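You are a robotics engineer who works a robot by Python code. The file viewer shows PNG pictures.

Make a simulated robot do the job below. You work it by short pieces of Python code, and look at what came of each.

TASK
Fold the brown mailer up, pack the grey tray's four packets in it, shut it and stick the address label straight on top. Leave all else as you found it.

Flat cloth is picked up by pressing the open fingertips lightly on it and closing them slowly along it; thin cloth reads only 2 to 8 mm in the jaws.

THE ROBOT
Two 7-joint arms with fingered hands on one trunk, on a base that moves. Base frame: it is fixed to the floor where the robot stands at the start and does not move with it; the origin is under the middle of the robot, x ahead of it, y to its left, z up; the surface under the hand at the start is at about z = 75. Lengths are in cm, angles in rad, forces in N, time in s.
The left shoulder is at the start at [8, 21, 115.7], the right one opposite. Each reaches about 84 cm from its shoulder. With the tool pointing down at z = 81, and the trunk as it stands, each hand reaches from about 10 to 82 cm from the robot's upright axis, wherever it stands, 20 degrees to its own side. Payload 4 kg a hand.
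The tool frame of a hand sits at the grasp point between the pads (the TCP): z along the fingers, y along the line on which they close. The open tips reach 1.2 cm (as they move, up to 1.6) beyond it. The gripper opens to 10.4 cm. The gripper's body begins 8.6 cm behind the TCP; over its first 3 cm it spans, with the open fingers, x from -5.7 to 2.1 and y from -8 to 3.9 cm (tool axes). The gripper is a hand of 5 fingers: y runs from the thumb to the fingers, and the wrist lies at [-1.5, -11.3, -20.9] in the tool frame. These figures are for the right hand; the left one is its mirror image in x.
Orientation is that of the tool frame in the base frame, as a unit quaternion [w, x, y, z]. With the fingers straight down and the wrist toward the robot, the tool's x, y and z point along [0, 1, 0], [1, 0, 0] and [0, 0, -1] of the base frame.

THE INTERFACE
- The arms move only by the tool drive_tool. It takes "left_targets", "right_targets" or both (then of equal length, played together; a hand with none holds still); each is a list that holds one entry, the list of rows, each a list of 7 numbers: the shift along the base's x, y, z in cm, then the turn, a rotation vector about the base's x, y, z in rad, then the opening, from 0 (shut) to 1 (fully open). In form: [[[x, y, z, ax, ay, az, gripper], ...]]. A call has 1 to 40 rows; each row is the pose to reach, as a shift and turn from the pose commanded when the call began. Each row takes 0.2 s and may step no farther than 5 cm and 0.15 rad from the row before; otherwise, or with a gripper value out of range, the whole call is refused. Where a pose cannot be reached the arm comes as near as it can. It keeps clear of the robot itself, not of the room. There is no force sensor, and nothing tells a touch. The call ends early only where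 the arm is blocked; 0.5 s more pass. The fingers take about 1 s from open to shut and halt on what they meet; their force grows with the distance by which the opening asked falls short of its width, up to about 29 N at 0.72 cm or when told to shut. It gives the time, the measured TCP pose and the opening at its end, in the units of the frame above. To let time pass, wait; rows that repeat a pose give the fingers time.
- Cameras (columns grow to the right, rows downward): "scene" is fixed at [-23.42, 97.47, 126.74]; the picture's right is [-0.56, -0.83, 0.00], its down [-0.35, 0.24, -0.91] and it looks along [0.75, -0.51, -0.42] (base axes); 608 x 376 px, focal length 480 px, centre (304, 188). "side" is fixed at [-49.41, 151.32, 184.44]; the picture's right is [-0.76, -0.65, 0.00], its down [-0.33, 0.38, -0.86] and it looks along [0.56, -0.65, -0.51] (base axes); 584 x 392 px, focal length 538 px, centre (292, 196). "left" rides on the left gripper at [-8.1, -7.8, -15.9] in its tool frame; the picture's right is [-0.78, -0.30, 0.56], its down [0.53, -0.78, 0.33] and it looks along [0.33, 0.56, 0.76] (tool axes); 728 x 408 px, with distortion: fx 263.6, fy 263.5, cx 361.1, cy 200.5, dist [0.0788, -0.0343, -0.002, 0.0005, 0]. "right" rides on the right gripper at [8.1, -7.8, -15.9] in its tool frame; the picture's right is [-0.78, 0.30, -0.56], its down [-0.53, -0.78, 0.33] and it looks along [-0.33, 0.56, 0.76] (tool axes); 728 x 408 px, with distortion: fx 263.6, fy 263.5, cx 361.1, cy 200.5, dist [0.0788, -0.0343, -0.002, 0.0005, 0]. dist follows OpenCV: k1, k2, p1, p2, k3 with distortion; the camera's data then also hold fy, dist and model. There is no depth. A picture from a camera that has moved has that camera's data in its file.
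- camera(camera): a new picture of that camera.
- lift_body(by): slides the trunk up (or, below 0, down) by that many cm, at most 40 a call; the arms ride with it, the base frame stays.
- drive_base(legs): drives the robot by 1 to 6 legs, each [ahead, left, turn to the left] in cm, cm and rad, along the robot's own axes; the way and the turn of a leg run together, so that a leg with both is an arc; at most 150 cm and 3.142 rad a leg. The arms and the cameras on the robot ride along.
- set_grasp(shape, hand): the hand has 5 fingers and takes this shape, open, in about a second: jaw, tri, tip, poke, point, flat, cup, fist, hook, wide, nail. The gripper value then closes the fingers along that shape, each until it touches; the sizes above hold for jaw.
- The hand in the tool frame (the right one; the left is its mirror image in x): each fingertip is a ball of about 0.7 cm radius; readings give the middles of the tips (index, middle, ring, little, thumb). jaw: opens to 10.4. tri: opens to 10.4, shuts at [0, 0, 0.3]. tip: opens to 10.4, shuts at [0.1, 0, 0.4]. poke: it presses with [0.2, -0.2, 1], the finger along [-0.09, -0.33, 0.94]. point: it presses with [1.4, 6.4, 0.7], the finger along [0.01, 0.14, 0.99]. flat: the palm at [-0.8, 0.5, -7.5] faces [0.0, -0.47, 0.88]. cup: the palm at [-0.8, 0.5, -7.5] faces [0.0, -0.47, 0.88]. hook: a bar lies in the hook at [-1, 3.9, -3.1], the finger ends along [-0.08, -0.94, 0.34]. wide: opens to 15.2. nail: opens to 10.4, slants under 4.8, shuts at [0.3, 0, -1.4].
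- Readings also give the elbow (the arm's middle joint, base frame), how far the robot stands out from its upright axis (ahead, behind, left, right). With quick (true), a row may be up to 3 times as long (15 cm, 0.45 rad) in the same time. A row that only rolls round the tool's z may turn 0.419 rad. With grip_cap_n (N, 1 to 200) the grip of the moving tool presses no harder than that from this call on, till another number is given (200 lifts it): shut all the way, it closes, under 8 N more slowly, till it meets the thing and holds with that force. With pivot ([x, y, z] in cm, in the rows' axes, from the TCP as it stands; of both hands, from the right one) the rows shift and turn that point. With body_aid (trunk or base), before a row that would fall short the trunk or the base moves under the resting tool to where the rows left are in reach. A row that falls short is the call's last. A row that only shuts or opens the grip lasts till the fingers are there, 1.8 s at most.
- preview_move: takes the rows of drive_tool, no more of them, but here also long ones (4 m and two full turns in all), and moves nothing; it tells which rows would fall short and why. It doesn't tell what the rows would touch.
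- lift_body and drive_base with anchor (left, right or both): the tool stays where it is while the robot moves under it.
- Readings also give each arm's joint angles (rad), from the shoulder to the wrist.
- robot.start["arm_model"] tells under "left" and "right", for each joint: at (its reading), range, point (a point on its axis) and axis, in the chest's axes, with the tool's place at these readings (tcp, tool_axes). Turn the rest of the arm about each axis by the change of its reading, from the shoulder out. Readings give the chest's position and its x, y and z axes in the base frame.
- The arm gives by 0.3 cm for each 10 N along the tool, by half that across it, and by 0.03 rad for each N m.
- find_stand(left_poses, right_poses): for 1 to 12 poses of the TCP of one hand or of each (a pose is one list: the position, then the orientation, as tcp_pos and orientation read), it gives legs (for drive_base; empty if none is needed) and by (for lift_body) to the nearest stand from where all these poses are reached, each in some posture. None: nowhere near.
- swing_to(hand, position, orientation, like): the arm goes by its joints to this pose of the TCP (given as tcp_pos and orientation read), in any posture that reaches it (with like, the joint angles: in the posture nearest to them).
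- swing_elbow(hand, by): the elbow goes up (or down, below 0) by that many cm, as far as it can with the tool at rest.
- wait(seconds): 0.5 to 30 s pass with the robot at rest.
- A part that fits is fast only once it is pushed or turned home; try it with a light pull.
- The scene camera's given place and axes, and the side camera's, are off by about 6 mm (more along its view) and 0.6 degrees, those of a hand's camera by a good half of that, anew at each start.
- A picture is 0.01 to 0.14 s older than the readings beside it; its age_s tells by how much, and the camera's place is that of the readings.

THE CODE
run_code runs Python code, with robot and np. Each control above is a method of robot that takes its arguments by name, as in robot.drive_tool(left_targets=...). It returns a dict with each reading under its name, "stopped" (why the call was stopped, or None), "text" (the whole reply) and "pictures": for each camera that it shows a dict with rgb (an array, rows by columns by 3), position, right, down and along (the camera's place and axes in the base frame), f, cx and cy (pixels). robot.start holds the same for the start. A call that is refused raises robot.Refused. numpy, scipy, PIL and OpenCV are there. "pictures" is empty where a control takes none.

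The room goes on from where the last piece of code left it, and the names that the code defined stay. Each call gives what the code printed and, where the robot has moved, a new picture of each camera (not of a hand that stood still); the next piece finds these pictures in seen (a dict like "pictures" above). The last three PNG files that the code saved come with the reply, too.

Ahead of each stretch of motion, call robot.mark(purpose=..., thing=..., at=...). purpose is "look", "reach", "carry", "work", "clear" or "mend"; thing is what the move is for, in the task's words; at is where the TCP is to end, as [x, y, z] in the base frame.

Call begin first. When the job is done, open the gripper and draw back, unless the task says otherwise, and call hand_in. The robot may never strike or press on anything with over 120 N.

Request:
begin()

```text
The code runs in /workdir/runs/start0.
clock: 0.0
left_tcp_pos: [50.76, 18.02, 96.69]
left_orientation: [-0.001, 0.707, 0.707, -0.001]
left_gripper_width: 10.37
left_shape: jaw
left_fingertips: [[-0.58, 5.82, 0.3], [1.16, 5.86, 0.34], [2.83, 6.02, 0.0], [4.26, 5.66, -1.93], [-0.01, -5.9, 0.17]]
left_joint angles: [-0.037, 0.681, -0.014, 1.915, -0.023, -1.95, 0.033]
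left_elbow: [25.39, 20.67, 91.16]
right_tcp_pos: [46.29, -22.98, 94.88]
right_orientation: [-0.001, 0.707, 0.707, 0.0]
right_gripper_width: 10.38
right_shape: jaw
right_fingertips: [[0.68, 5.74, 0.21], [-1.16, 5.92, 0.4], [-2.82, 5.97, 0.05], [-4.31, 5.71, -1.95], [0.02, -5.91, 0.17]]
right_joint angles: [-0.047, 0.546, 0.204, 2.084, -0.009, -1.981, -0.169]
right_elbow: [21.97, -19.99, 89.29]
trunk travel left (down, up): [-53.2, 30.8]
robot x, y, heading: [-0.13, 0.32, 0.001]
stands out: [58.4, 27.0, 27.7, 29.2]
chest position: [0.27, 0.06, 115.72]
chest axes: [[1.0, 0.0, -0.0025], [0.0, 1.0, 0.0001], [0.0025, -0.0001, 1.0]]
at 0 s; pictures: scene, right, left, side
```

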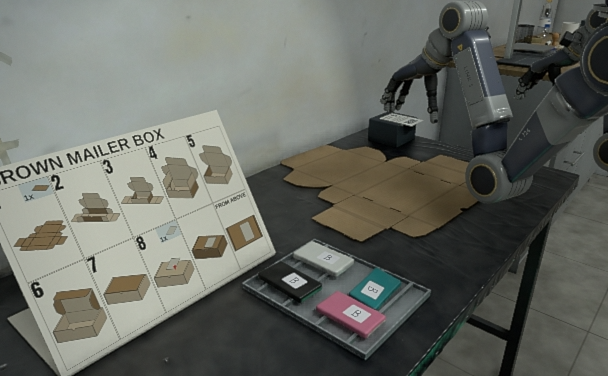

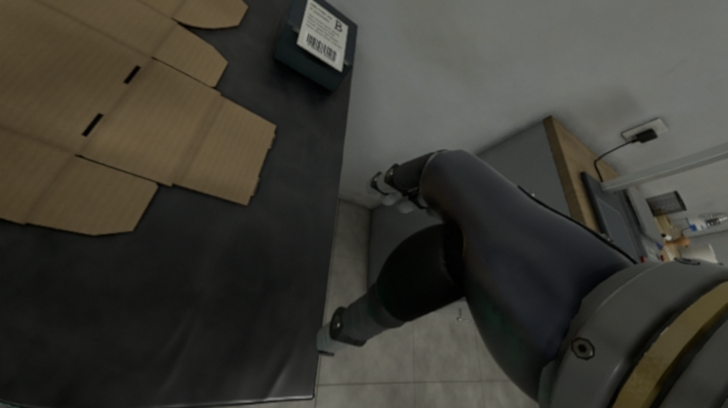

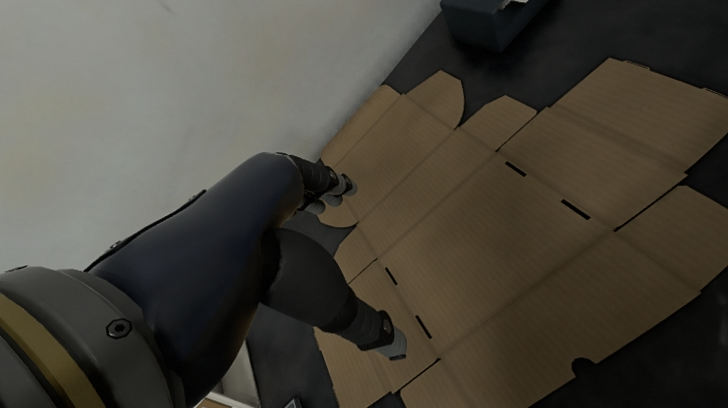

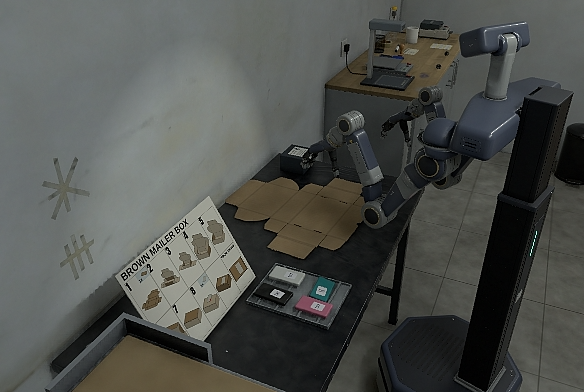

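```python
import numpy as np, cv2
from PIL import Image
S=robot.start
print(S.keys())
P=S['pictures']
for k,v in P.items():
    print(k,{kk:(vv if kk!='rgb' else vv.shape) for kk,vv in v.items()})
def save(img,name,crop=None,z=1):
    if crop: 
        x0,y0,x1,y1=crop; img=img[y0:y1,x0:x1]
    im=cv2.resize(img,None,fx=z,fy=z,interpolation=cv2.INTER_CUBIC)
    Image.fromarray(im).save(name)
save(P['scene']['rgb'],'a.png',(0,100,290,376),4)
save(P['scene']['rgb'],'b.png',(230,90,530,376),4)
save(P['side']['rgb'],'c.png',(100,110,420,350),4)
print(S['arm_model'])
```

```text
dict_keys(['stopped', 'text', 'clock', 'left_tcp_pos', 'left_orientation', 'left_gripper_width', 'left_shape', 'left_fingertips', 'left_joint angles', 'left_elbow', 'right_tcp_pos', 'right_orientation', 'right_gripper_width', 'right_shape', 'right_fingertips', 'right_joint angles', 'right_elbow', 'trunk travel left (down, up)', 'robot x, y, heading', 'stands out', 'chest position', 'chest axes', 'pictures', 'arm_model'])
scene {'position': array([-23.42,  97.47, 126.74]), 'right': array([-0.565 , -0.8251,  0.    ]), 'down': array([-0.3464,  0.2372, -0.9076]), 'along': array([ 0.7488, -0.5128, -0.4199]), 'f': 480.2, 'cx': 304.0, 'cy': 188.0, 'age_s': 0.121, 'rgb': (376, 608, 3)}
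right {'position': array([ 38.49, -14.91, 110.77]), 'right': array([ 0.2961, -0.7762,  0.5566]), 'down': array([-0.7774, -0.5345, -0.3318]), 'along': array([ 0.5549, -0.3345, -0.7617]), 'f': 263.6, 'cx': 361.1, 'cy': 200.5, 'fy': 263.5, 'dist': array([ 0.0788, -0.0343, -0.002 ,  0.0005,  0.    ]), 'model': 'radial', 'age_s': 0.018, 'rgb': (408, 728, 3)}
left {'position': array([ 42.92,   9.75, 112.62]), 'right': array([-0.2955, -0.7762, -0.557 ]), 'down': array([-0.7776,  0.534 , -0.3317]), 'along': array([ 0.555 ,  0.3351, -0.7614]), 'f': 263.6, 'cx': 361.1, 'cy': 200.5, 'fy': 263.5, 'dist': array([ 0.0788, -0.0343, -0.002 ,  0.0005,  0.    ]), 'model': 'radial', 'age_s': 0.035, 'rgb': (408, 728, 3)}
side {'position': array([-49.41, 151.32, 184.44]), 'right': array([-0.758 , -0.6522,  0.    ]), 'down': array([-0.3302,  0.3837, -0.8624]), 'along': array([ 0.5625, -0.6537, -0.5062]), 'f': 538.5, 'cx': 292.0, 'cy': 196.0, 'age_s': 0.109, 'rgb': (392, 584, 3)}
{'left': {'at': [-0.03595, 0.68103, -0.01361, 1.9148, -0.02304, -1.94918, 0.03386], 'range': [[-1.8675, 1.8675], [-1.15192, 2.16421], [-2.56563, 2.56563], [0.03491, 2.56563], [-2.86234, 2.86234], [-2.00713, 2.00713], [-3.00197, 3.00197]], 'point': [[7.69, 21.01, 7.03], [7.71, 21.01, 0.03], [13.39, 20.81, -6.95], [25.1, 20.41, -24.5], [28.34, 20.18, -15.24], [38.87, 19.54, 2.22], [43.1, 19.54, -3.36]], 'axis': [[-0.0025, 0.0001, 1.0], [-0.036, -0.9994, 0.0], [-0.6312, 0.0227, 0.7753], [-0.0465, -0.9989, -0.0086], [-0.516, 0.0314, -0.856], [-0.0268, -0.9994, -0.0205], [-0.605, -0.0001, 0.7962]], 'slides': [False, False, False, False, False, False, False], 'tcp': [50.3, 18.04, -18.66], 'tool_axes': [[-0.0002, 1.0, 0.0], [1.0, 0.0002, 0.004], [0.004, 0.0, -1.0]]}, 'right': {'at': [-0.04712, 0.54699, 0.20438, 2.08357, -0.0082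, -1.98043, -0.16877], 'range': [[-1.8675, 1.8675], [-1.15192, 2.16421], [-2.56563, 2.56563], [0.03491, 2.56563], [-2.86234, 2.86234], [-2.00713, 2.00713], [-3.00197, 3.00197]], 'point': [[7.69, -20.99, 7.03], [7.71, -20.99, 0.03], [12.4, -20.77, -7.64], [21.67, -19.93, -26.58], [24.54, -21.29, -17.3], [34.31, -24.44, 0.33], [38.55, -24.44, -5.24]], 'axis': [[0.0025, -0.0001, -1.0], [0.0471, -0.9989, 0.0002], [0.5217, 0.0244, -0.8528], [-0.1267, -0.9863, -0.1058], [0.4792, -0.1542, 0.864], [-0.1339, -0.9858, -0.1017], [0.6049, 0.0, -0.7963]], 'slides': [False, False, False, False, False, False, False], 'tcp': [45.74, -22.94, -20.55], 'tool_axes': [[0.0001, 1.0, 0.0001], [1.0, -0.0001, 0.0038], [0.0038, 0.0001, -1.0]]}}
at 0 s; pictures: a.png, b.png, c.png
```

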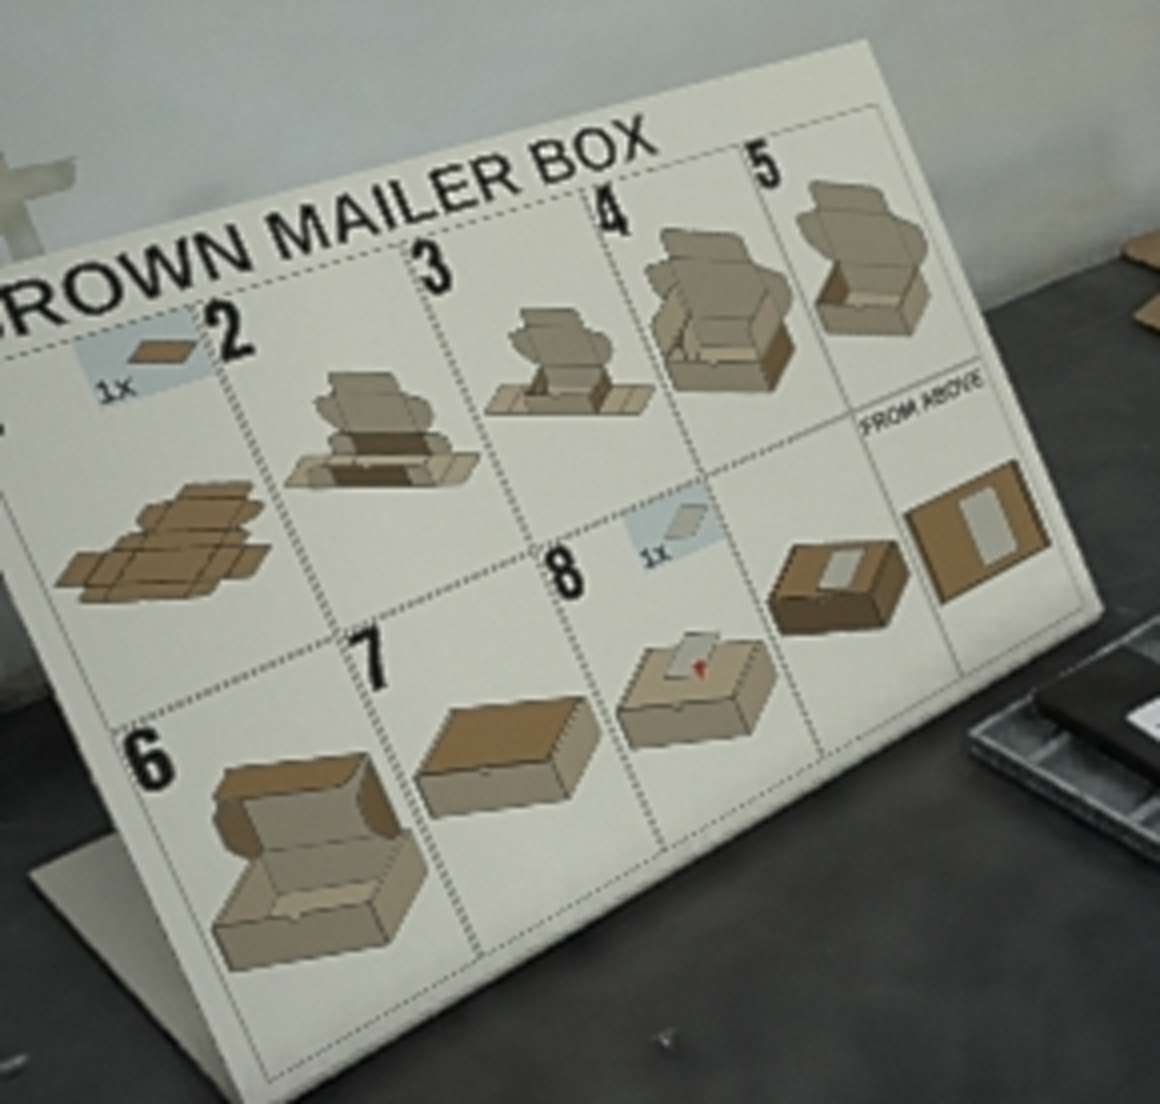

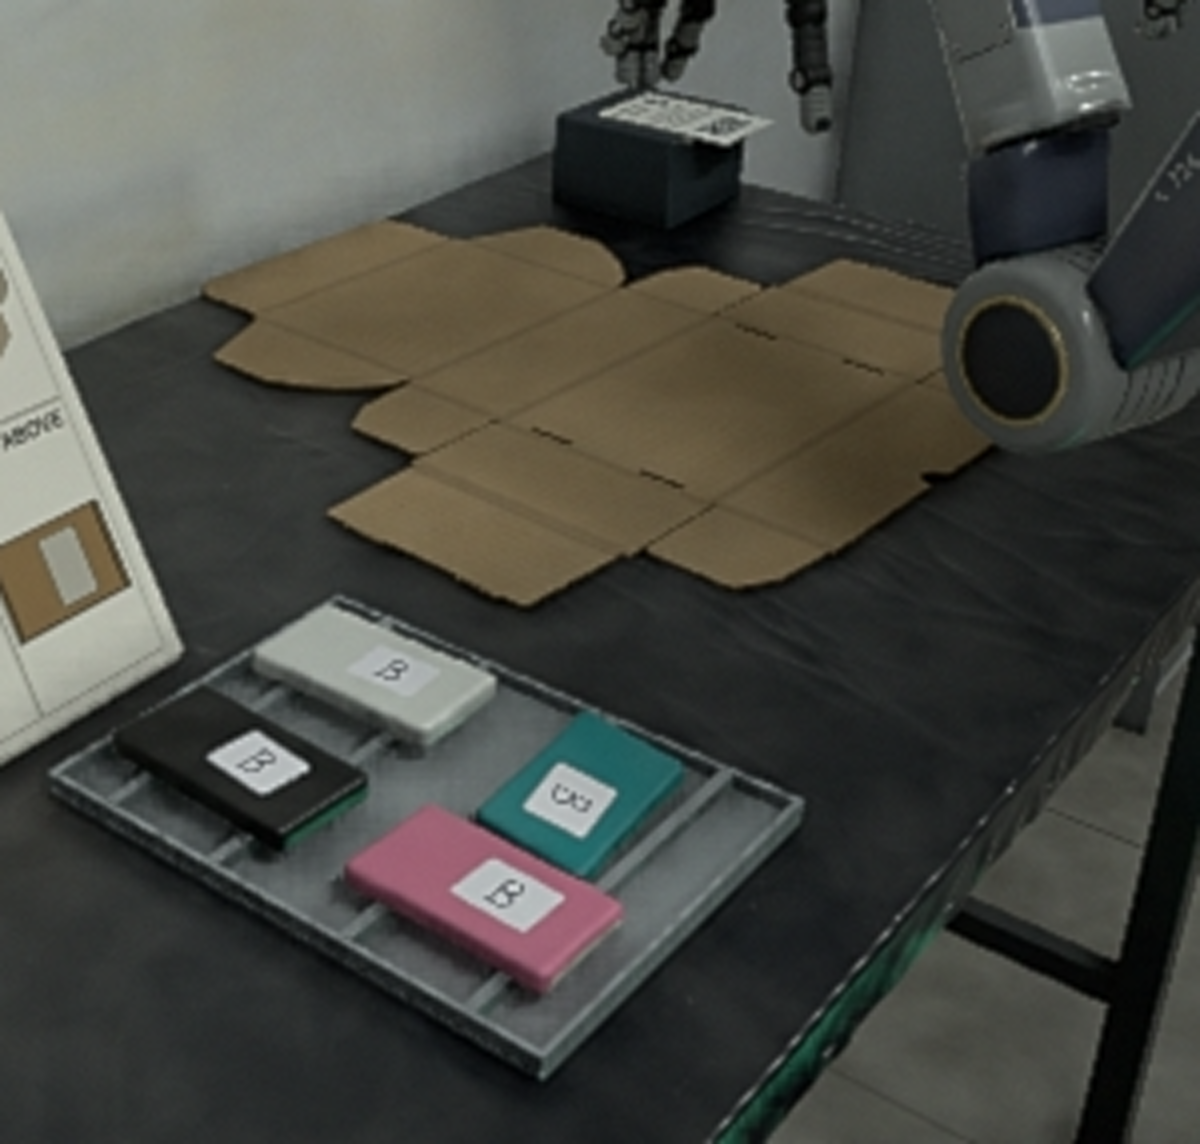

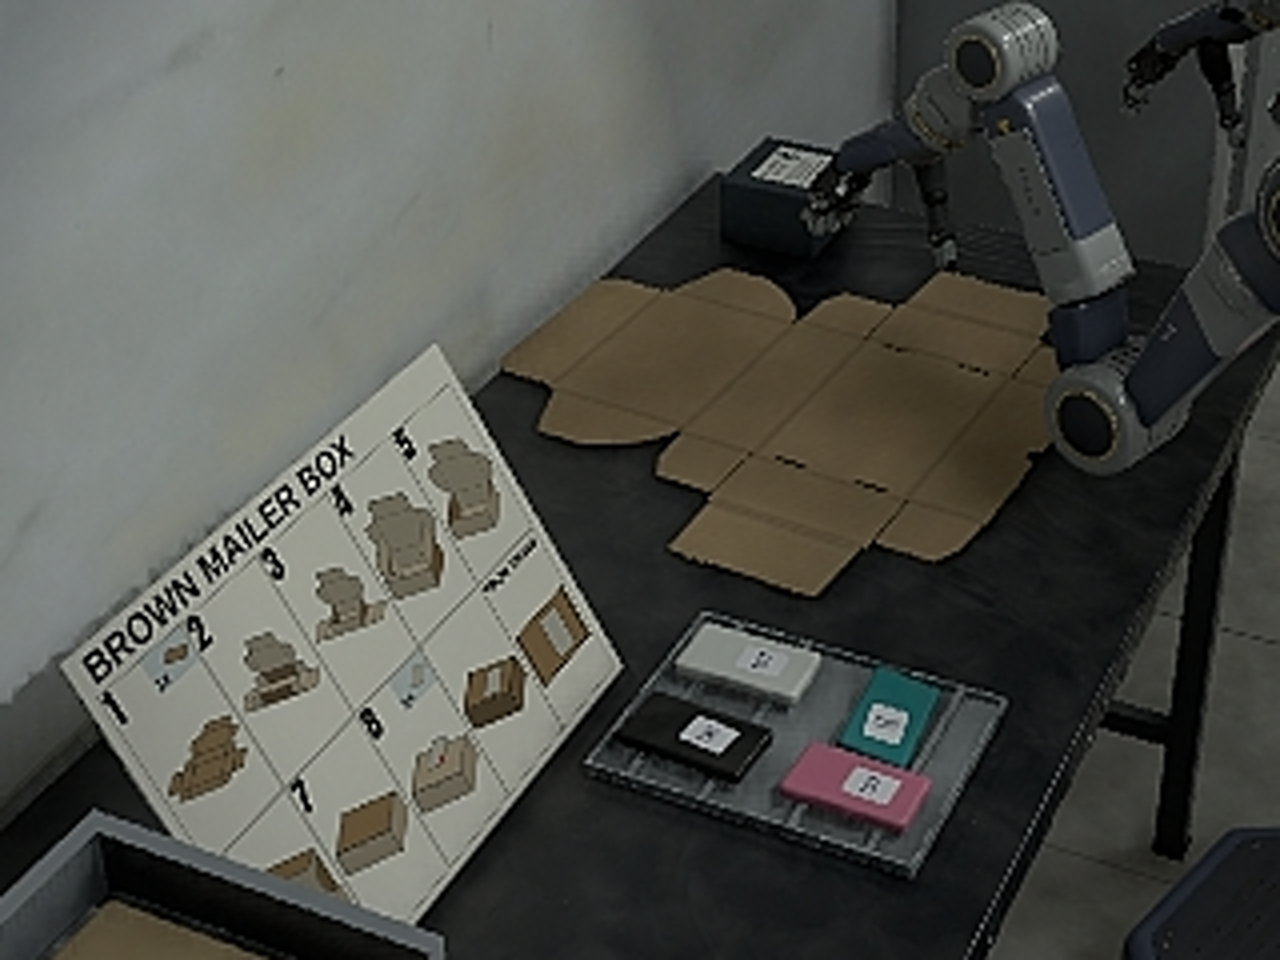

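```python
def proj(c,X):
    X=np.asarray(X,float); d=X-c['position']
    x=d@c['right']; y=d@c['down']; z=d@c['along']
    a=x/z; b=y/z
    if 'dist' in c:
        k1,k2,p1,p2,k3=c['dist']; r2=a*a+b*b
        rr=1+k1*r2+k2*r2*r2+k3*r2**3
        a,b=a*rr+2*p1*a*b+p2*(r2+2*a*a), b*rr+p1*(r2+2*b*b)+2*p2*a*b
        bad=(r2>3.2)|(z<=0)
    else: bad=z<=0
    u=c['f']*a+c['cx']; v=c.get('fy',c['f'])*b+c['cy']
    u=np.where(bad,-1e4,u); v=np.where(bad,-1e4,v)
    return np.stack([u,v],-1)
def ray(c,u,v):
    a=(u-c['cx'])/c['f']; b=(v-c['cy'])/c.get('fy',c['f'])
    if 'dist' in c:
        k1,k2,p1,p2,k3=c['dist']; a0,b0=a,b
        for i in range(50):
            r2=a*a+b*b; rr=1+k1*r2+k2*r2*r2
            a=(a0-2*p1*a*b-p2*(r2+2*a*a))/rr; b=(b0-p1*(r2+2*b*b)-2*p2*a*b)/rr
    d=a*c['right']+b*c['down']+c['along']
    return d/np.linalg.norm(d)
def hit(c,u,v,z=75):
    d=ray(c,u,v); return c['position']+d*(z-c['position'][2])/d[2]
def tri(obs):
    A=np.zeros((3,3));b=np.zeros(3)
    for c,u,v in obs:
        d=ray(c,u,v); M=np.eye(3)-np.outer(d,d); A+=M; b+=M@c['position']
    X=np.linalg.solve(A,b)
    return X,[np.round(proj(c,X)-[u,v],1) for c,u,v in obs]
def ortho(c,z=75.2,xr=(20,95),yr=(-35,45),s=14,name=None,gain=1.5,grid=5):
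    xs=np.arange(xr[1],xr[0],-1/s); ys=np.arange(yr[1],yr[0],-1/s)
    X,Y=np.meshgrid(xs,ys,indexing='ij')
    uv=proj(c,np.stack([X,Y,np.full_like(X,z)],-1)).astype(np.float32)
    im=cv2.remap(c['rgb'],uv[...,0]-0.5,uv[...,1]-0.5,cv2.INTER_CUBIC)
    im=np.clip(im.astype(float)*gain,0,255).astype(np.uint8)
    if grid:
        ov=im.copy()
        for x in range(int(np.ceil(xr[0]/grid))*grid,int(xr[1])+1,grid):
            r=int(round((xr[1]-x)*s)); cv2.line(ov,(0,r),(im.shape[1],r),(0,255,255),1); cv2.putText(im,str(x),(2,r-2),0,0.45,(255,255,0),1)
        for y in range(int(np.ceil(yr[0]/grid))*grid,int(yr[1])+1,grid):
            r=int(round((yr[1]-y)*s)); cv2.line(ov,(r,0),(r,im.shape[0]),(0,255,255),1); cv2.putText(im,str(y),(r+2,12),0,0.45,(255,255,0),1)
        im=cv2.addWeighted(im,0.8,ov,0.2,0)
    if name: Image.fromarray(im).save(name)
    return im
P0=P
ortho(P['left'],name='a.png');ortho(P['right'],name='b.png');_=ortho(P['scene'],name='c.png')
```

```text
at 0 s; pictures: a.png, b.png, c.png
```

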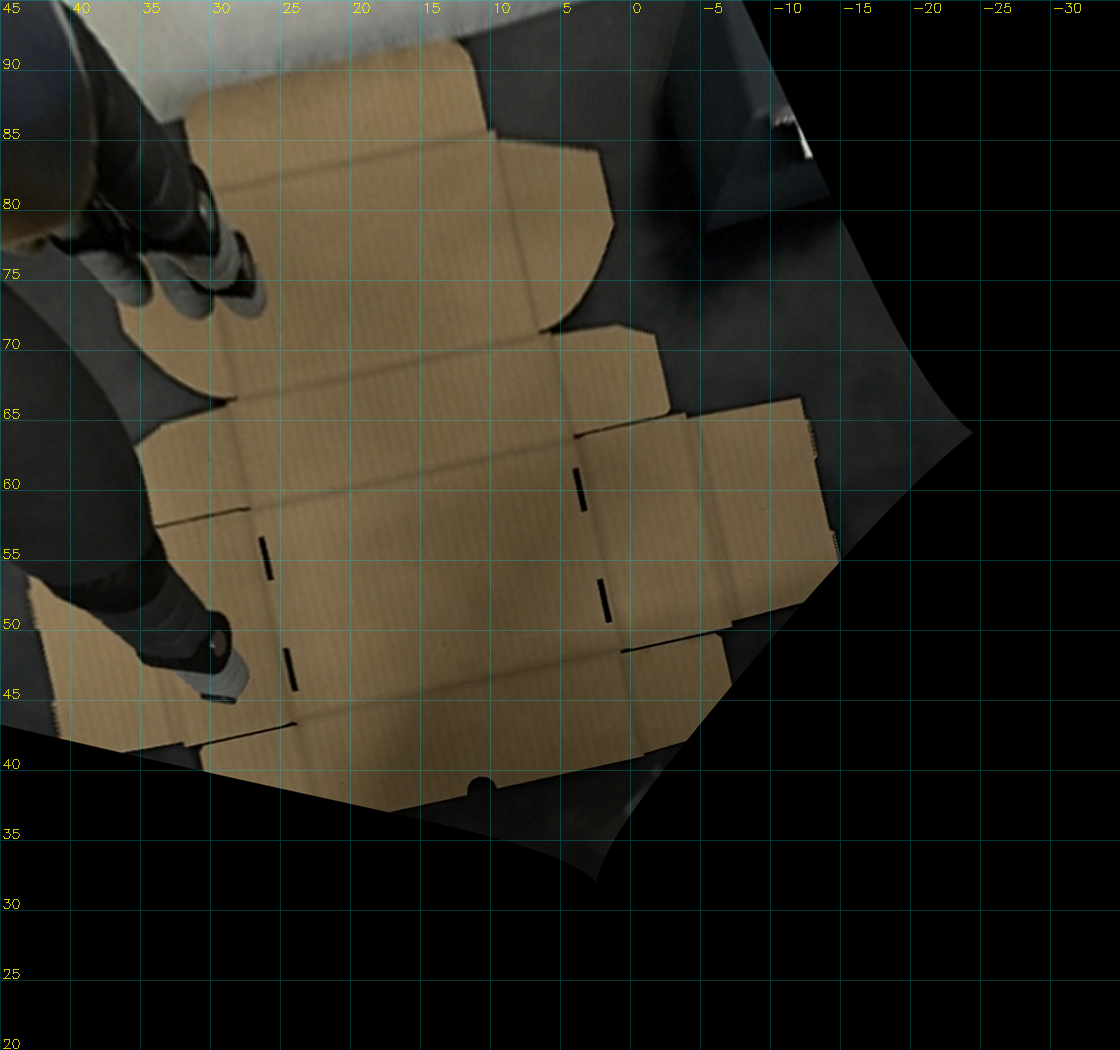

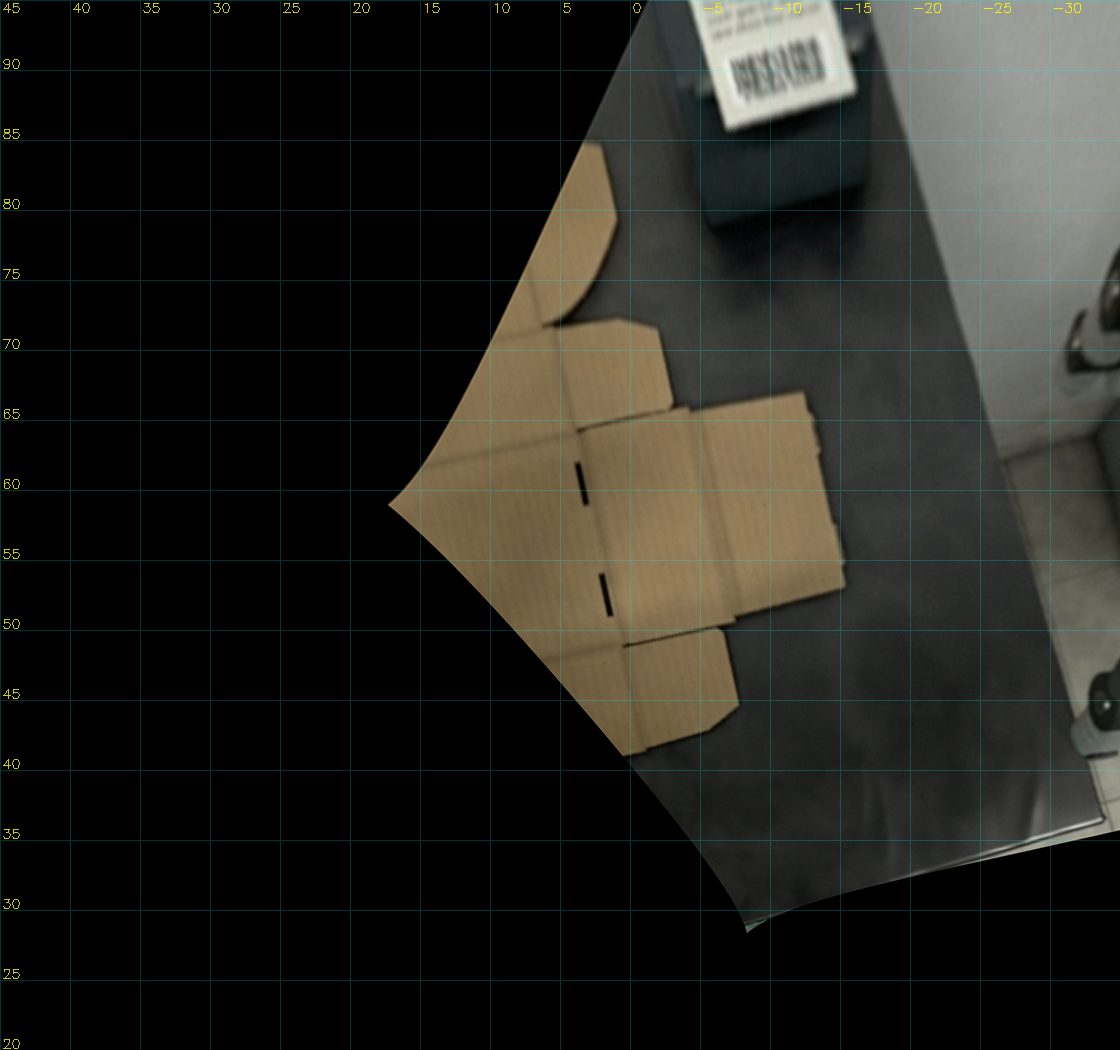

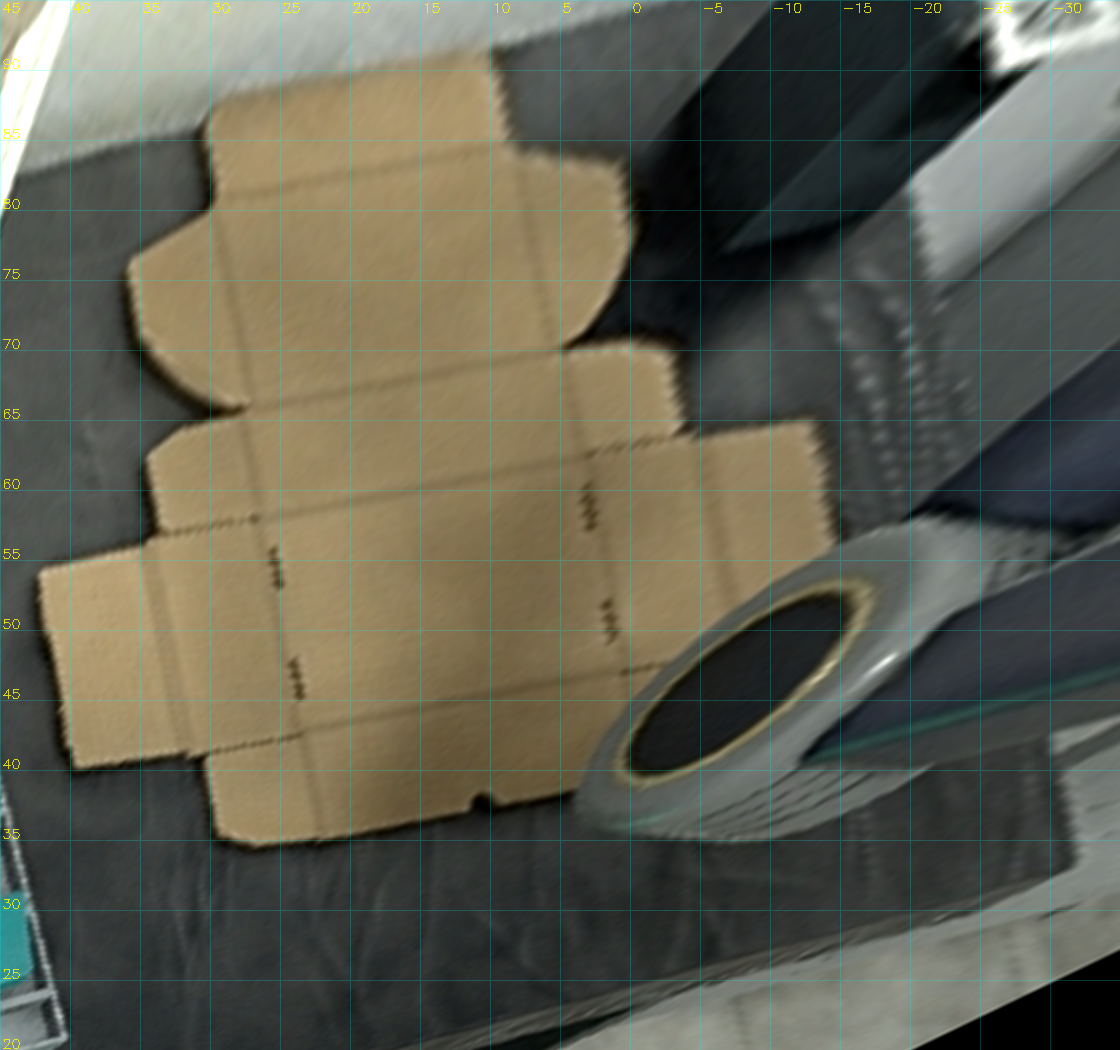

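```python
def zoom(c,name,crop,z=4,gain=1.6,step=20):
    x0,y0,x1,y1=crop
    img=c['rgb'] if isinstance(c,dict) else c
    im=cv2.resize(img[y0:y1,x0:x1],None,fx=z,fy=z,interpolation=cv2.INTER_CUBIC)
    im=np.clip(255*(np.clip(im/255.*gain,0,1))**0.9,0,255).astype(np.uint8)
    for x in range((x0//step+1)*step,x1,step):
        cv2.line(im,(int((x-x0)*z),0),(int((x-x0)*z),8),(255,255,0),1); cv2.putText(im,str(x),(int((x-x0)*z)-12,20),0,0.4,(255,255,0),1)
    for y in range((y0//step+1)*step,y1,step):
        cv2.line(im,(0,int((y-y0)*z)),(8,int((y-y0)*z)),(255,255,0),1); cv2.putText(im,str(y),(10,int((y-y0)*z)+4),0,0.4,(255,255,0),1)
    if name: Image.fromarray(im).save(name)
    return im
zoom(P['left'],'a.png',(300,0,728,408),3)
zoom(P['right'],'b.png',(0,0,380,260),4)
_=zoom(P['scene'],'c.png',(270,100,490,250),6)
```

```text
at 0 s; pictures: a.png, b.png, c.png
```

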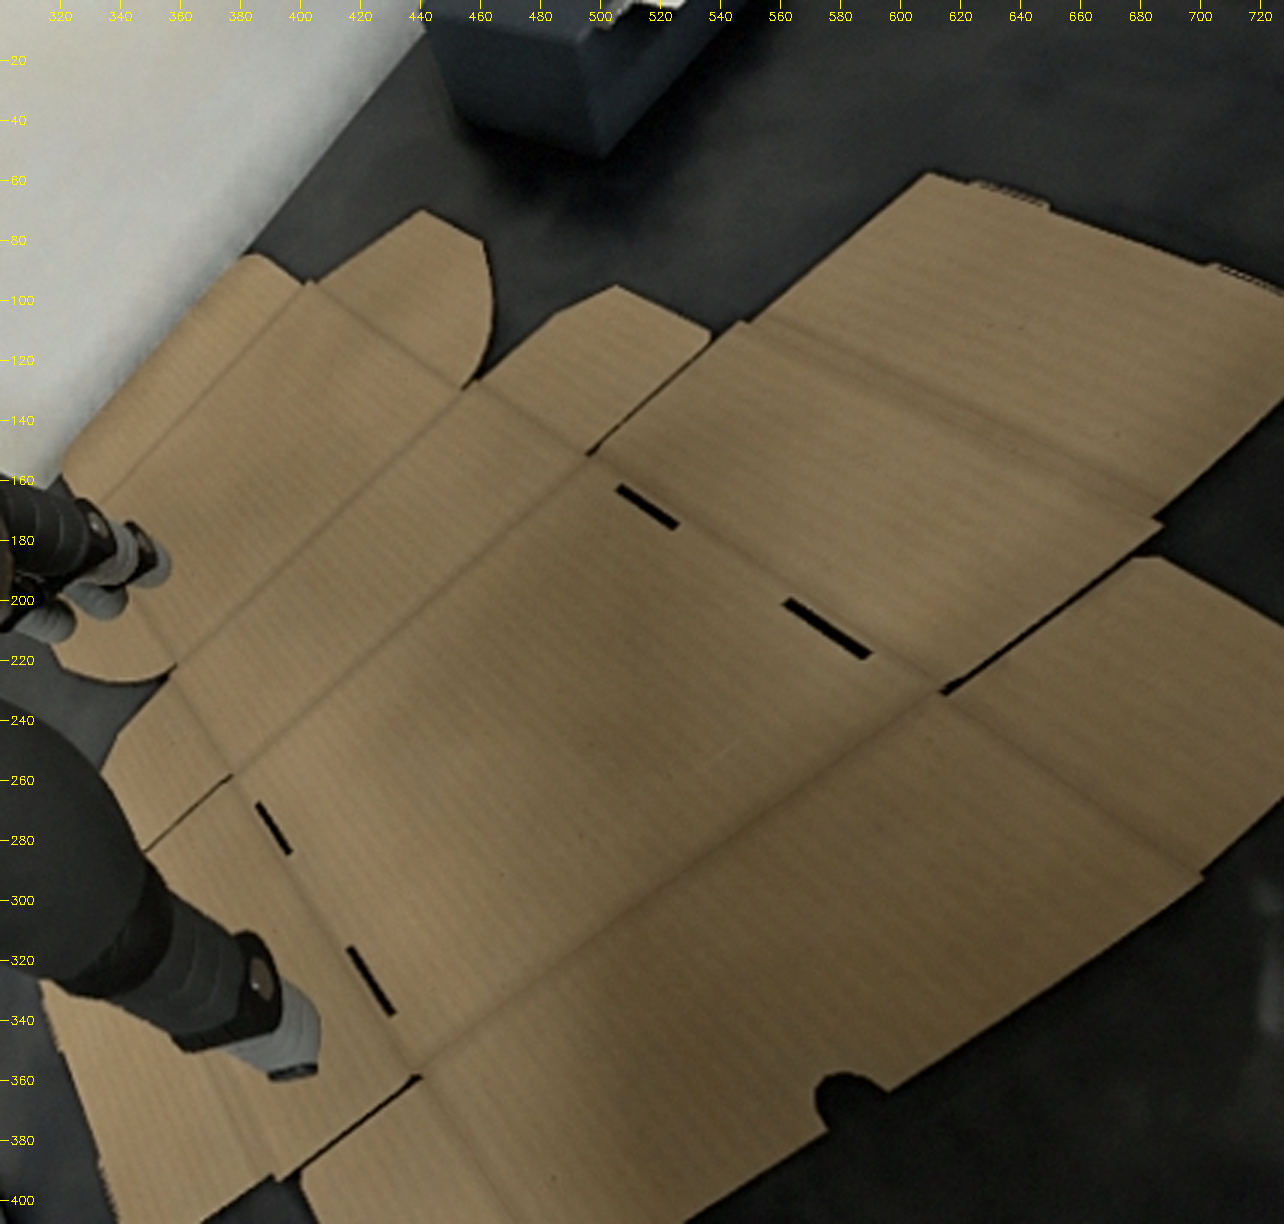

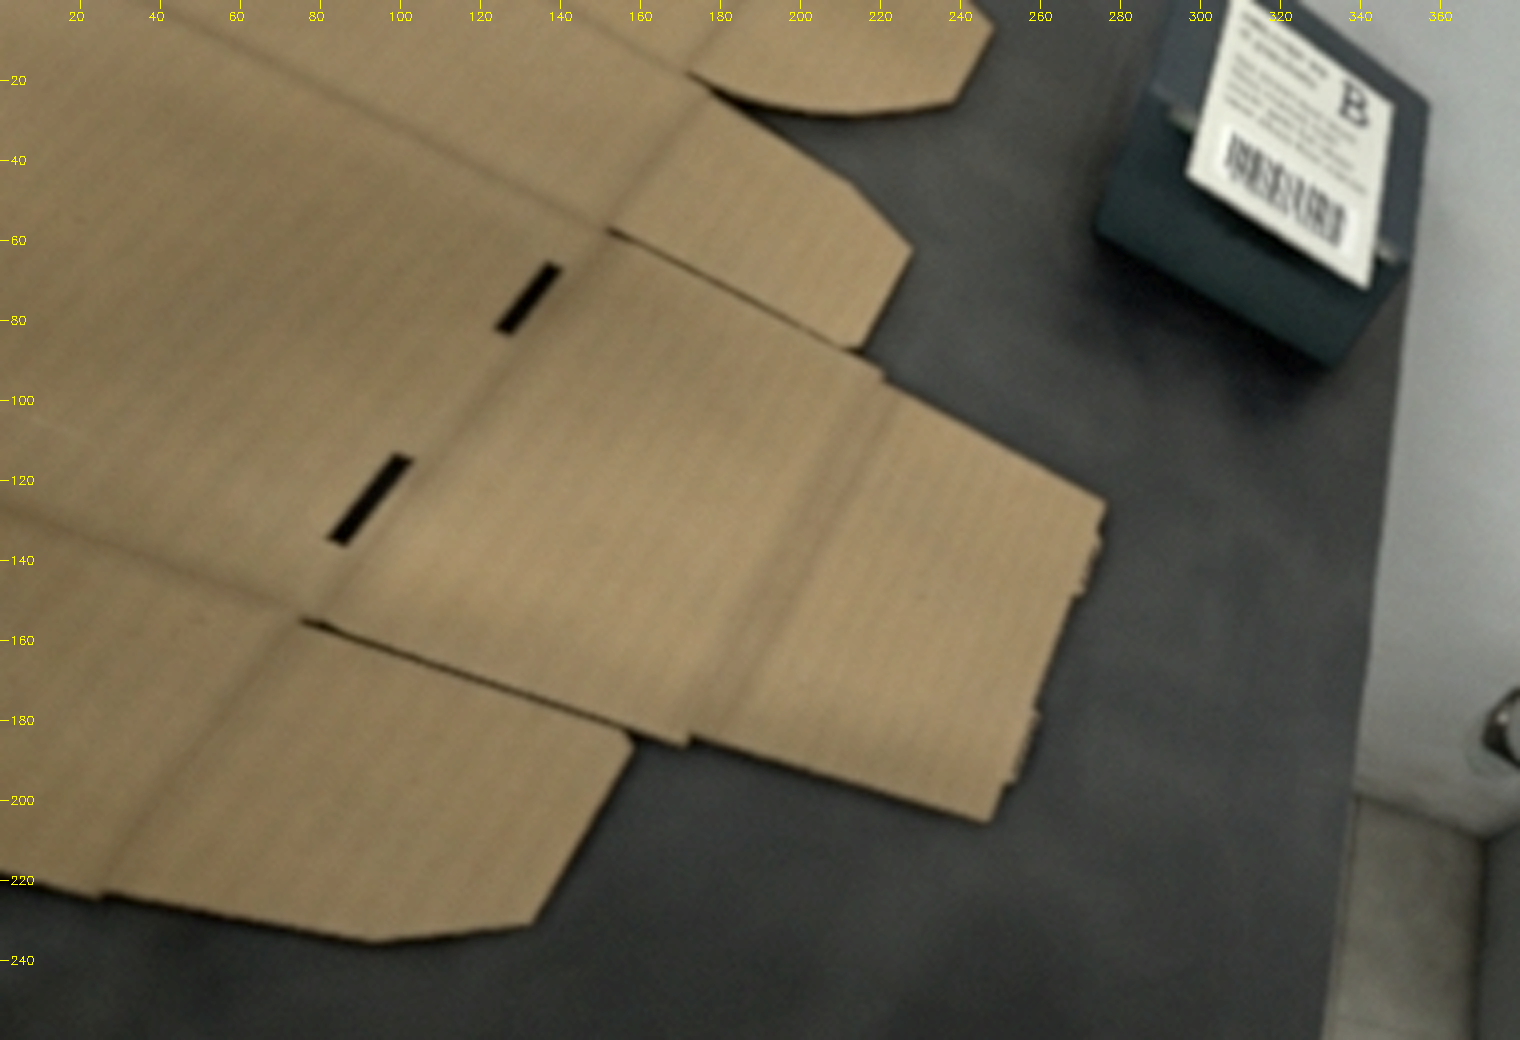

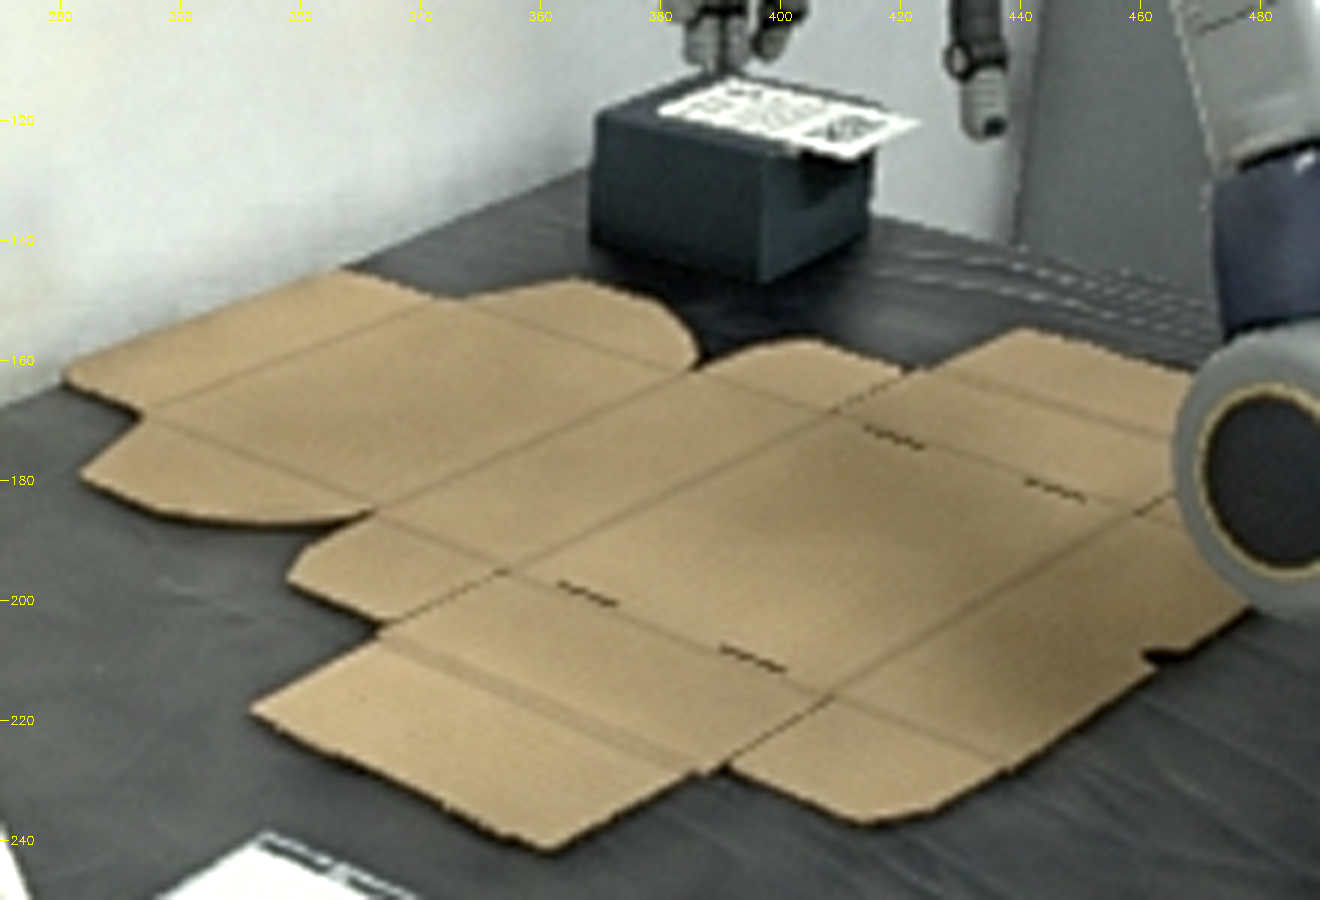

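```python
from scipy.optimize import least_squares
from scipy.spatial.transform import Rotation as Rot
def px(d,off,z): return {k:(off[0]+v[0]/z,off[1]+v[1]/z) for k,v in d.items()}
oL=px(dict(s1=(620,487),s2=(677,526),s3=(786,602),s4=(868,656),s5=(259,804),s6=(290,853),s7=(350,947),s8=(392,1014),cRB=(588,455),cRF=(942,693),cLB=(232,776),cLF=(420,1077),iRB=(930,172),eRB1=(617,286),eRB2=(555,315),fR1=(422,209),fR2=(484,241),stRB=(742,321),stRF=(1163,524),fwR=(1204,879)),(300,0),3)
oR=px(dict(s1=(553,266),s2=(504,331),s3=(403,457),s4=(337,542),cRB=(609,231),cRF=(301,620),iRB=(1106,501),eRB1=(913,249),eRB2=(850,182),fR1=(996,30),fR2=(956,100),stRB=(884,372),stRF=(688,746),fwR=(101,899),lab1=(1187,172),lab2=(1367,287),lab3=(1393,105),d1=(1093,231),d2=(1333,368)),(0,0),4)
oS=px(dict(s1=(865,428),s2=(925,447),s3=(1025,480),s4=(1085,500),s5=(558,584),s6=(618,604),s7=(720,648),s8=(786,670),cRB=(833,412),cRF=(1135,514),cLB=(508,570),cLF=(833,697),iRB=(1025,328),fR1=(577,278),iLB=(250,710),iLF=(553,851),fL1=(79,473),lab1=(850,159),lab2=(920,122),lab3=(735,77),d1=(762,284)),(270,100),6)
oD=px(dict(s1=(884,346),s2=(908,352),s3=(958,366),s4=(990,373),s5=(776,457),s6=(806,466),s7=(855,481),s8=(887,490),cRB=(868,339),cLB=(751,454),cLF=(905,503),iRB=(945,271),iLB=(668,548),iLF=(815,596),fL1=(537,429),fR1=(726,267)),(100,110),4)
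obs={'left':oL,'right':oR,'scene':oS,'side':oD}
names=[n for n in set(sum([list(o) for o in obs.values()],[])) if sum(n in o for o in obs.values())>1]
names.sort()
def adj(c,p):
    c=dict(c); R=Rot.from_rotvec(p[3:6]).as_matrix()
    c['position']=c['position']+p[:3]
    for k in('right','down','along'): c[k]=R@c[k]
    return c
cams=list(obs)
X0=np.array([tri([(P0[k],*obs[k][n]) for k in cams if n in obs[k]])[0] for n in names])
def res(p):
    r=[]
    X=p[24:].reshape(-1,3)
    for i,k in enumerate(cams):
        q=p[6*i:6*i+6]; c=adj(P0[k],q); sc=0.55 if k in('left','right') else 1
        r+=list(q[:3]/(0.5*sc))+list(q[3:]/(0.008*sc))
        for j,n in enumerate(names):
            if n in obs[k]: r+=list((proj(c,X[j])-obs[k][n])/0.5)
    for j,n in enumerate(names):
        if n[0]=='c' or (n[0]=='s' and len(n)==2): r.append((X[j,2]-75.3)/0.1)
    return np.array(r)
sol=least_squares(res,np.r_[np.zeros(24),X0.ravel()],loss='soft_l1')
X=sol.x[24:].reshape(-1,3)
for i,k in enumerate(cams): print(k,np.round(sol.x[6*i:6*i+6],4))
for j,n in enumerate(names): print(n,np.round(X[j],2),np.round(X0[j],2),[np.round(proj(adj(P0[k],sol.x[6*i:6*i+6]),X[j])-obs[k][n],1) for i,k in enumerate(cams) if n in obs[k]])
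```

```text
left [ 0.1859  0.0249  0.0888 -0.0006 -0.0023 -0.0038]
right [-0.1681  0.0368 -0.0197  0.0017 -0.0009  0.0002]
scene [ 0.019  -0.2896  0.2528 -0.0051  0.0059  0.0167]
side [-0.0543  0.0484 -0.074   0.0006  0.0035 -0.    ]
cLB [59.04 27.18 75.27] [58.65 26.92 75.54] [array([-0.1,  0. ]), array([ 0. , -0.1]), array([ 0.2, -0.1])]
cLF [43.64 23.89 75.28] [43.37 23.71 75.38] [array([-0.1,  0. ]), array([-0.2,  0.1]), array([ 0.5, -0.5])]
cRB [64.05  3.86 75.29] [63.6   3.59 75.56] [array([ 0.6, -0. ]), array([-0.1, -0.2]), array([-0.4,  0.2]), array([-0.2, -0.2])]
cRF [48.72  0.64 75.26] [48.31  0.35 75.01] [array([0. , 0.2]), array([ 0.1, -0.3]), array([ 0.4, -0.1])]
d1 [78.56 -5.59 75.28] [77.09 -6.11 75.84] [array([ 0.1, -0.1]), array([0.1, 0.2])]
eRB1 [71.34 -1.84 75.29] [71.46 -1.86 75.  ] [array([-0.1, -0.2]), array([-0.1,  0.1])]
eRB2 [71.99  0.94 75.42] [72.12  0.94 75.11] [array([-0. , -0.1]), array([-0.1,  0.1])]
fL1 [76.93 37.11 75.29] [81.73 32.82 72.29] [array([-0.1,  0.1]), array([ 0.1, -0.1])]
fR1 [84.49  2.09 75.3 ] [83.8   1.86 75.74] [array([0.4, 0.1]), array([ 0.1, -0.3]), array([-0.2,  0.1]), array([0.1, 0.2])]
fR2 [79.22  0.95 75.39] [79.44  0.97 75.02] [array([-0., -0.]), array([-0.,  0.])]
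fwR [41.26 -1.02 75.03] [41.22 -1.06 74.97] [array([-0. , -0.1]), array([-0.1,  0.1])]
iLB [54.88 42.92 75.2 ] [59.13 38.77 71.83] [array([ 0.1, -0.1]), array([-0.1,  0.1])]
iLF [41.4  39.39 74.77] [46.05 34.05 70.23] [array([ 0., -0.]), array([-0.,  0.])]
iRB [ 66.74 -12.23  75.42] [ 66.17 -12.42  75.69] [array([-0. , -0.1]), array([-0.2,  0.3]), array([-0.1, -0.2]), array([-0.8, -0.2])]
lab1 [76.1  -8.34 82.48] [74.41 -8.82 82.95] [array([-0.1,  0.2]), array([-0.2, -0.4])]
lab2 [ 78.31 -15.8   82.45] [ 76.31 -15.98  83.13] [array([ 0. , -0.1]), array([0.1, 0.2])]
lab3 [ 89.08 -12.6   82.74] [ 86.73 -12.86  83.49] [array([ 0.1, -0.1]), array([0.1, 0.2])]
s1 [61.74  3.86 75.32] [61.44  3.61 75.52] [array([-0.2,  0.5]), array([ 0.3, -0.1]), array([0.2, 0.1]), array([ 0.3, -0.1])]
s2 [58.82  3.19 75.34] [58.6   2.97 75.5 ] [array([-0.2, -0. ]), array([0. , 0.2]), array([-0.3, -0.1]), array([1.2, 0.2])]
s3 [53.86  2.17 75.29] [53.58  1.91 75.43] [array([0.2, 0.2]), array([ 0.1, -0.2]), array([-0.5, -0. ]), array([0.4, 0. ])]
s4 [50.85  1.47 75.32] [50.56  1.21 75.45] [array([-0.1, -0.1]), array([-0.1,  0.2]), array([ 0.2, -0.1]), array([-0.3,  0.1])]
s5 [56.93 26.26 75.28] [56.53 25.98 75.58] [array([-0.,  0.]), array([ 0.1, -0.2]), array([-0.1,  0.2])]
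s6 [53.97 25.6  75.33] [53.57 25.33 75.64] [array([ 0.1, -0. ]), array([0. , 0.1]), array([-0.2,  0. ])]
s7 [49.05 24.57 75.28] [48.72 24.31 75.51] [array([-0.,  0.]), array([ 0.1, -0.2]), array([-0.1,  0.2])]
s8 [46.04 23.92 75.34] [45.7  23.66 75.6 ] [array([ 0. , -0.1]), array([0.2, 0.2]), array([-0.4,  0.1])]
stRB [65.72 -4.05 75.32] [65.79 -4.08 75.09] [array([-0.1, -0.2]), array([-0.2,  0.2])]
stRF [50.59 -7.44 75.04] [50.58 -7.49 74.91] [array([-0., -0.]), array([-0.,  0.])]
at 0 s; pictures: none, as the robot has not moved
```

```python
CAL={k:sol.x[6*i:6*i+6].copy() for i,k in enumerate(cams)}
# hand camera corrections, in camera axes
def camR(c): return np.stack([c['right'],c['down'],c['along']],1)
HC={k:(camR(P0[k]).T@CAL[k][:3],camR(P0[k]).T@CAL[k][3:]) for k in('left','right')}
def fix(c,k):
    if k in HC:
        R=camR(c); return adj(c,np.r_[R@HC[k][0],R@HC[k][1]])
    return adj(c,CAL[k])
C0={k:fix(P0[k],k) for k in P0}
TH=0.213; O=np.array([53.86,13.89,75.0])
def Rz(t): return Rot.from_rotvec([0,0,t]).as_matrix()
def B2W(p): return np.asarray(p,float)@Rz(TH).T+O
def W2B(p): return (np.asarray(p,float)-O)@Rz(TH)
def orthoB(c,z=0.3,xr=(-20,42),yr=(-32,32),s=18,name=None,gain=1.5,grid=2):
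    xs=xr[1]-(np.arange(int((xr[1]-xr[0])*s))+.5)/s; ys=yr[1]-(np.arange(int((yr[1]-yr[0])*s))+.5)/s
    X,Y=np.meshgrid(xs,ys,indexing='ij')
    uv=proj(c,B2W(np.stack([X,Y,np.full_like(X,z)],-1))).astype(np.float32)
    im=cv2.remap(c['rgb'],uv[...,0]-0.5,uv[...,1]-0.5,cv2.INTER_CUBIC)
    im=np.clip(im.astype(float)*gain,0,255).astype(np.uint8)
    if grid:
        ov=im.copy()
        for x in range(int(np.ceil(xr[0]/grid))*grid,int(xr[1])+1,grid):
            r=int(round((xr[1]-x)*s)); cv2.line(ov,(0,r),(im.shape[1],r),(0,255,255),1); cv2.putText(im,str(x),(2,r-2),0,0.4,(255,255,0),1)
        for y in range(int(np.ceil(yr[0]/grid))*grid,int(yr[1])+1,grid):
            r=int(round((yr[1]-y)*s)); cv2.line(ov,(r,0),(r,im.shape[0]),(0,255,255),1); cv2.putText(im,str(y),(r+2,12),0,0.4,(255,255,0),1)
        im=cv2.addWeighted(im,0.87,ov,0.13,0)
    if name: Image.fromarray(im).save(name)
    return im
for j,n in enumerate(names): print(n,np.round(W2B(X[j]),2))
orthoB(C0['left'],name='a.png',s=20);orthoB(C0['right'],name='b.png',xr=(-32,42),yr=(-48,8),s=16);_=orthoB(C0['side'],name='c.png',xr=(-36,45),yr=(-50,100),s=10,grid=5)
```

```text
cLB [ 7.87 11.9   0.27]
cLF [-7.87 11.94  0.28]
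cRB [  7.84 -11.95   0.29]
cRF [ -7.82 -11.86   0.26]
d1 [ 20.03 -24.26   0.28]
eRB1 [ 13.76 -19.07   0.29]
eRB2 [ 14.99 -16.49   0.42]
fL1 [27.46 17.81  0.29]
fR1 [ 27.44 -18.01   0.3 ]
fR2 [ 22.05 -18.01   0.39]
fwR [-15.47 -11.91   0.03]
iLB [ 7.14 28.16  0.2 ]
iLF [-6.79 27.56 -0.23]
iRB [  7.07 -28.25   0.42]
lab1 [ 17.04 -26.43   7.48]
lab2 [ 17.62 -34.18   7.45]
lab3 [ 28.83 -33.34   7.74]
s1 [  5.58 -11.47   0.32]
s2 [  2.58 -11.51   0.34]
s3 [ -2.47 -11.46   0.29]
s4 [ -5.57 -11.51   0.32]
s5 [ 5.61 11.44  0.28]
s6 [ 2.58 11.42  0.33]
s7 [-2.44 11.46  0.28]
s8 [-5.52 11.45  0.34]
stRB [  7.8  -20.04   0.32]
stRF [ -7.71 -20.16   0.04]
at 0 s; pictures: a.png, b.png, c.png
```

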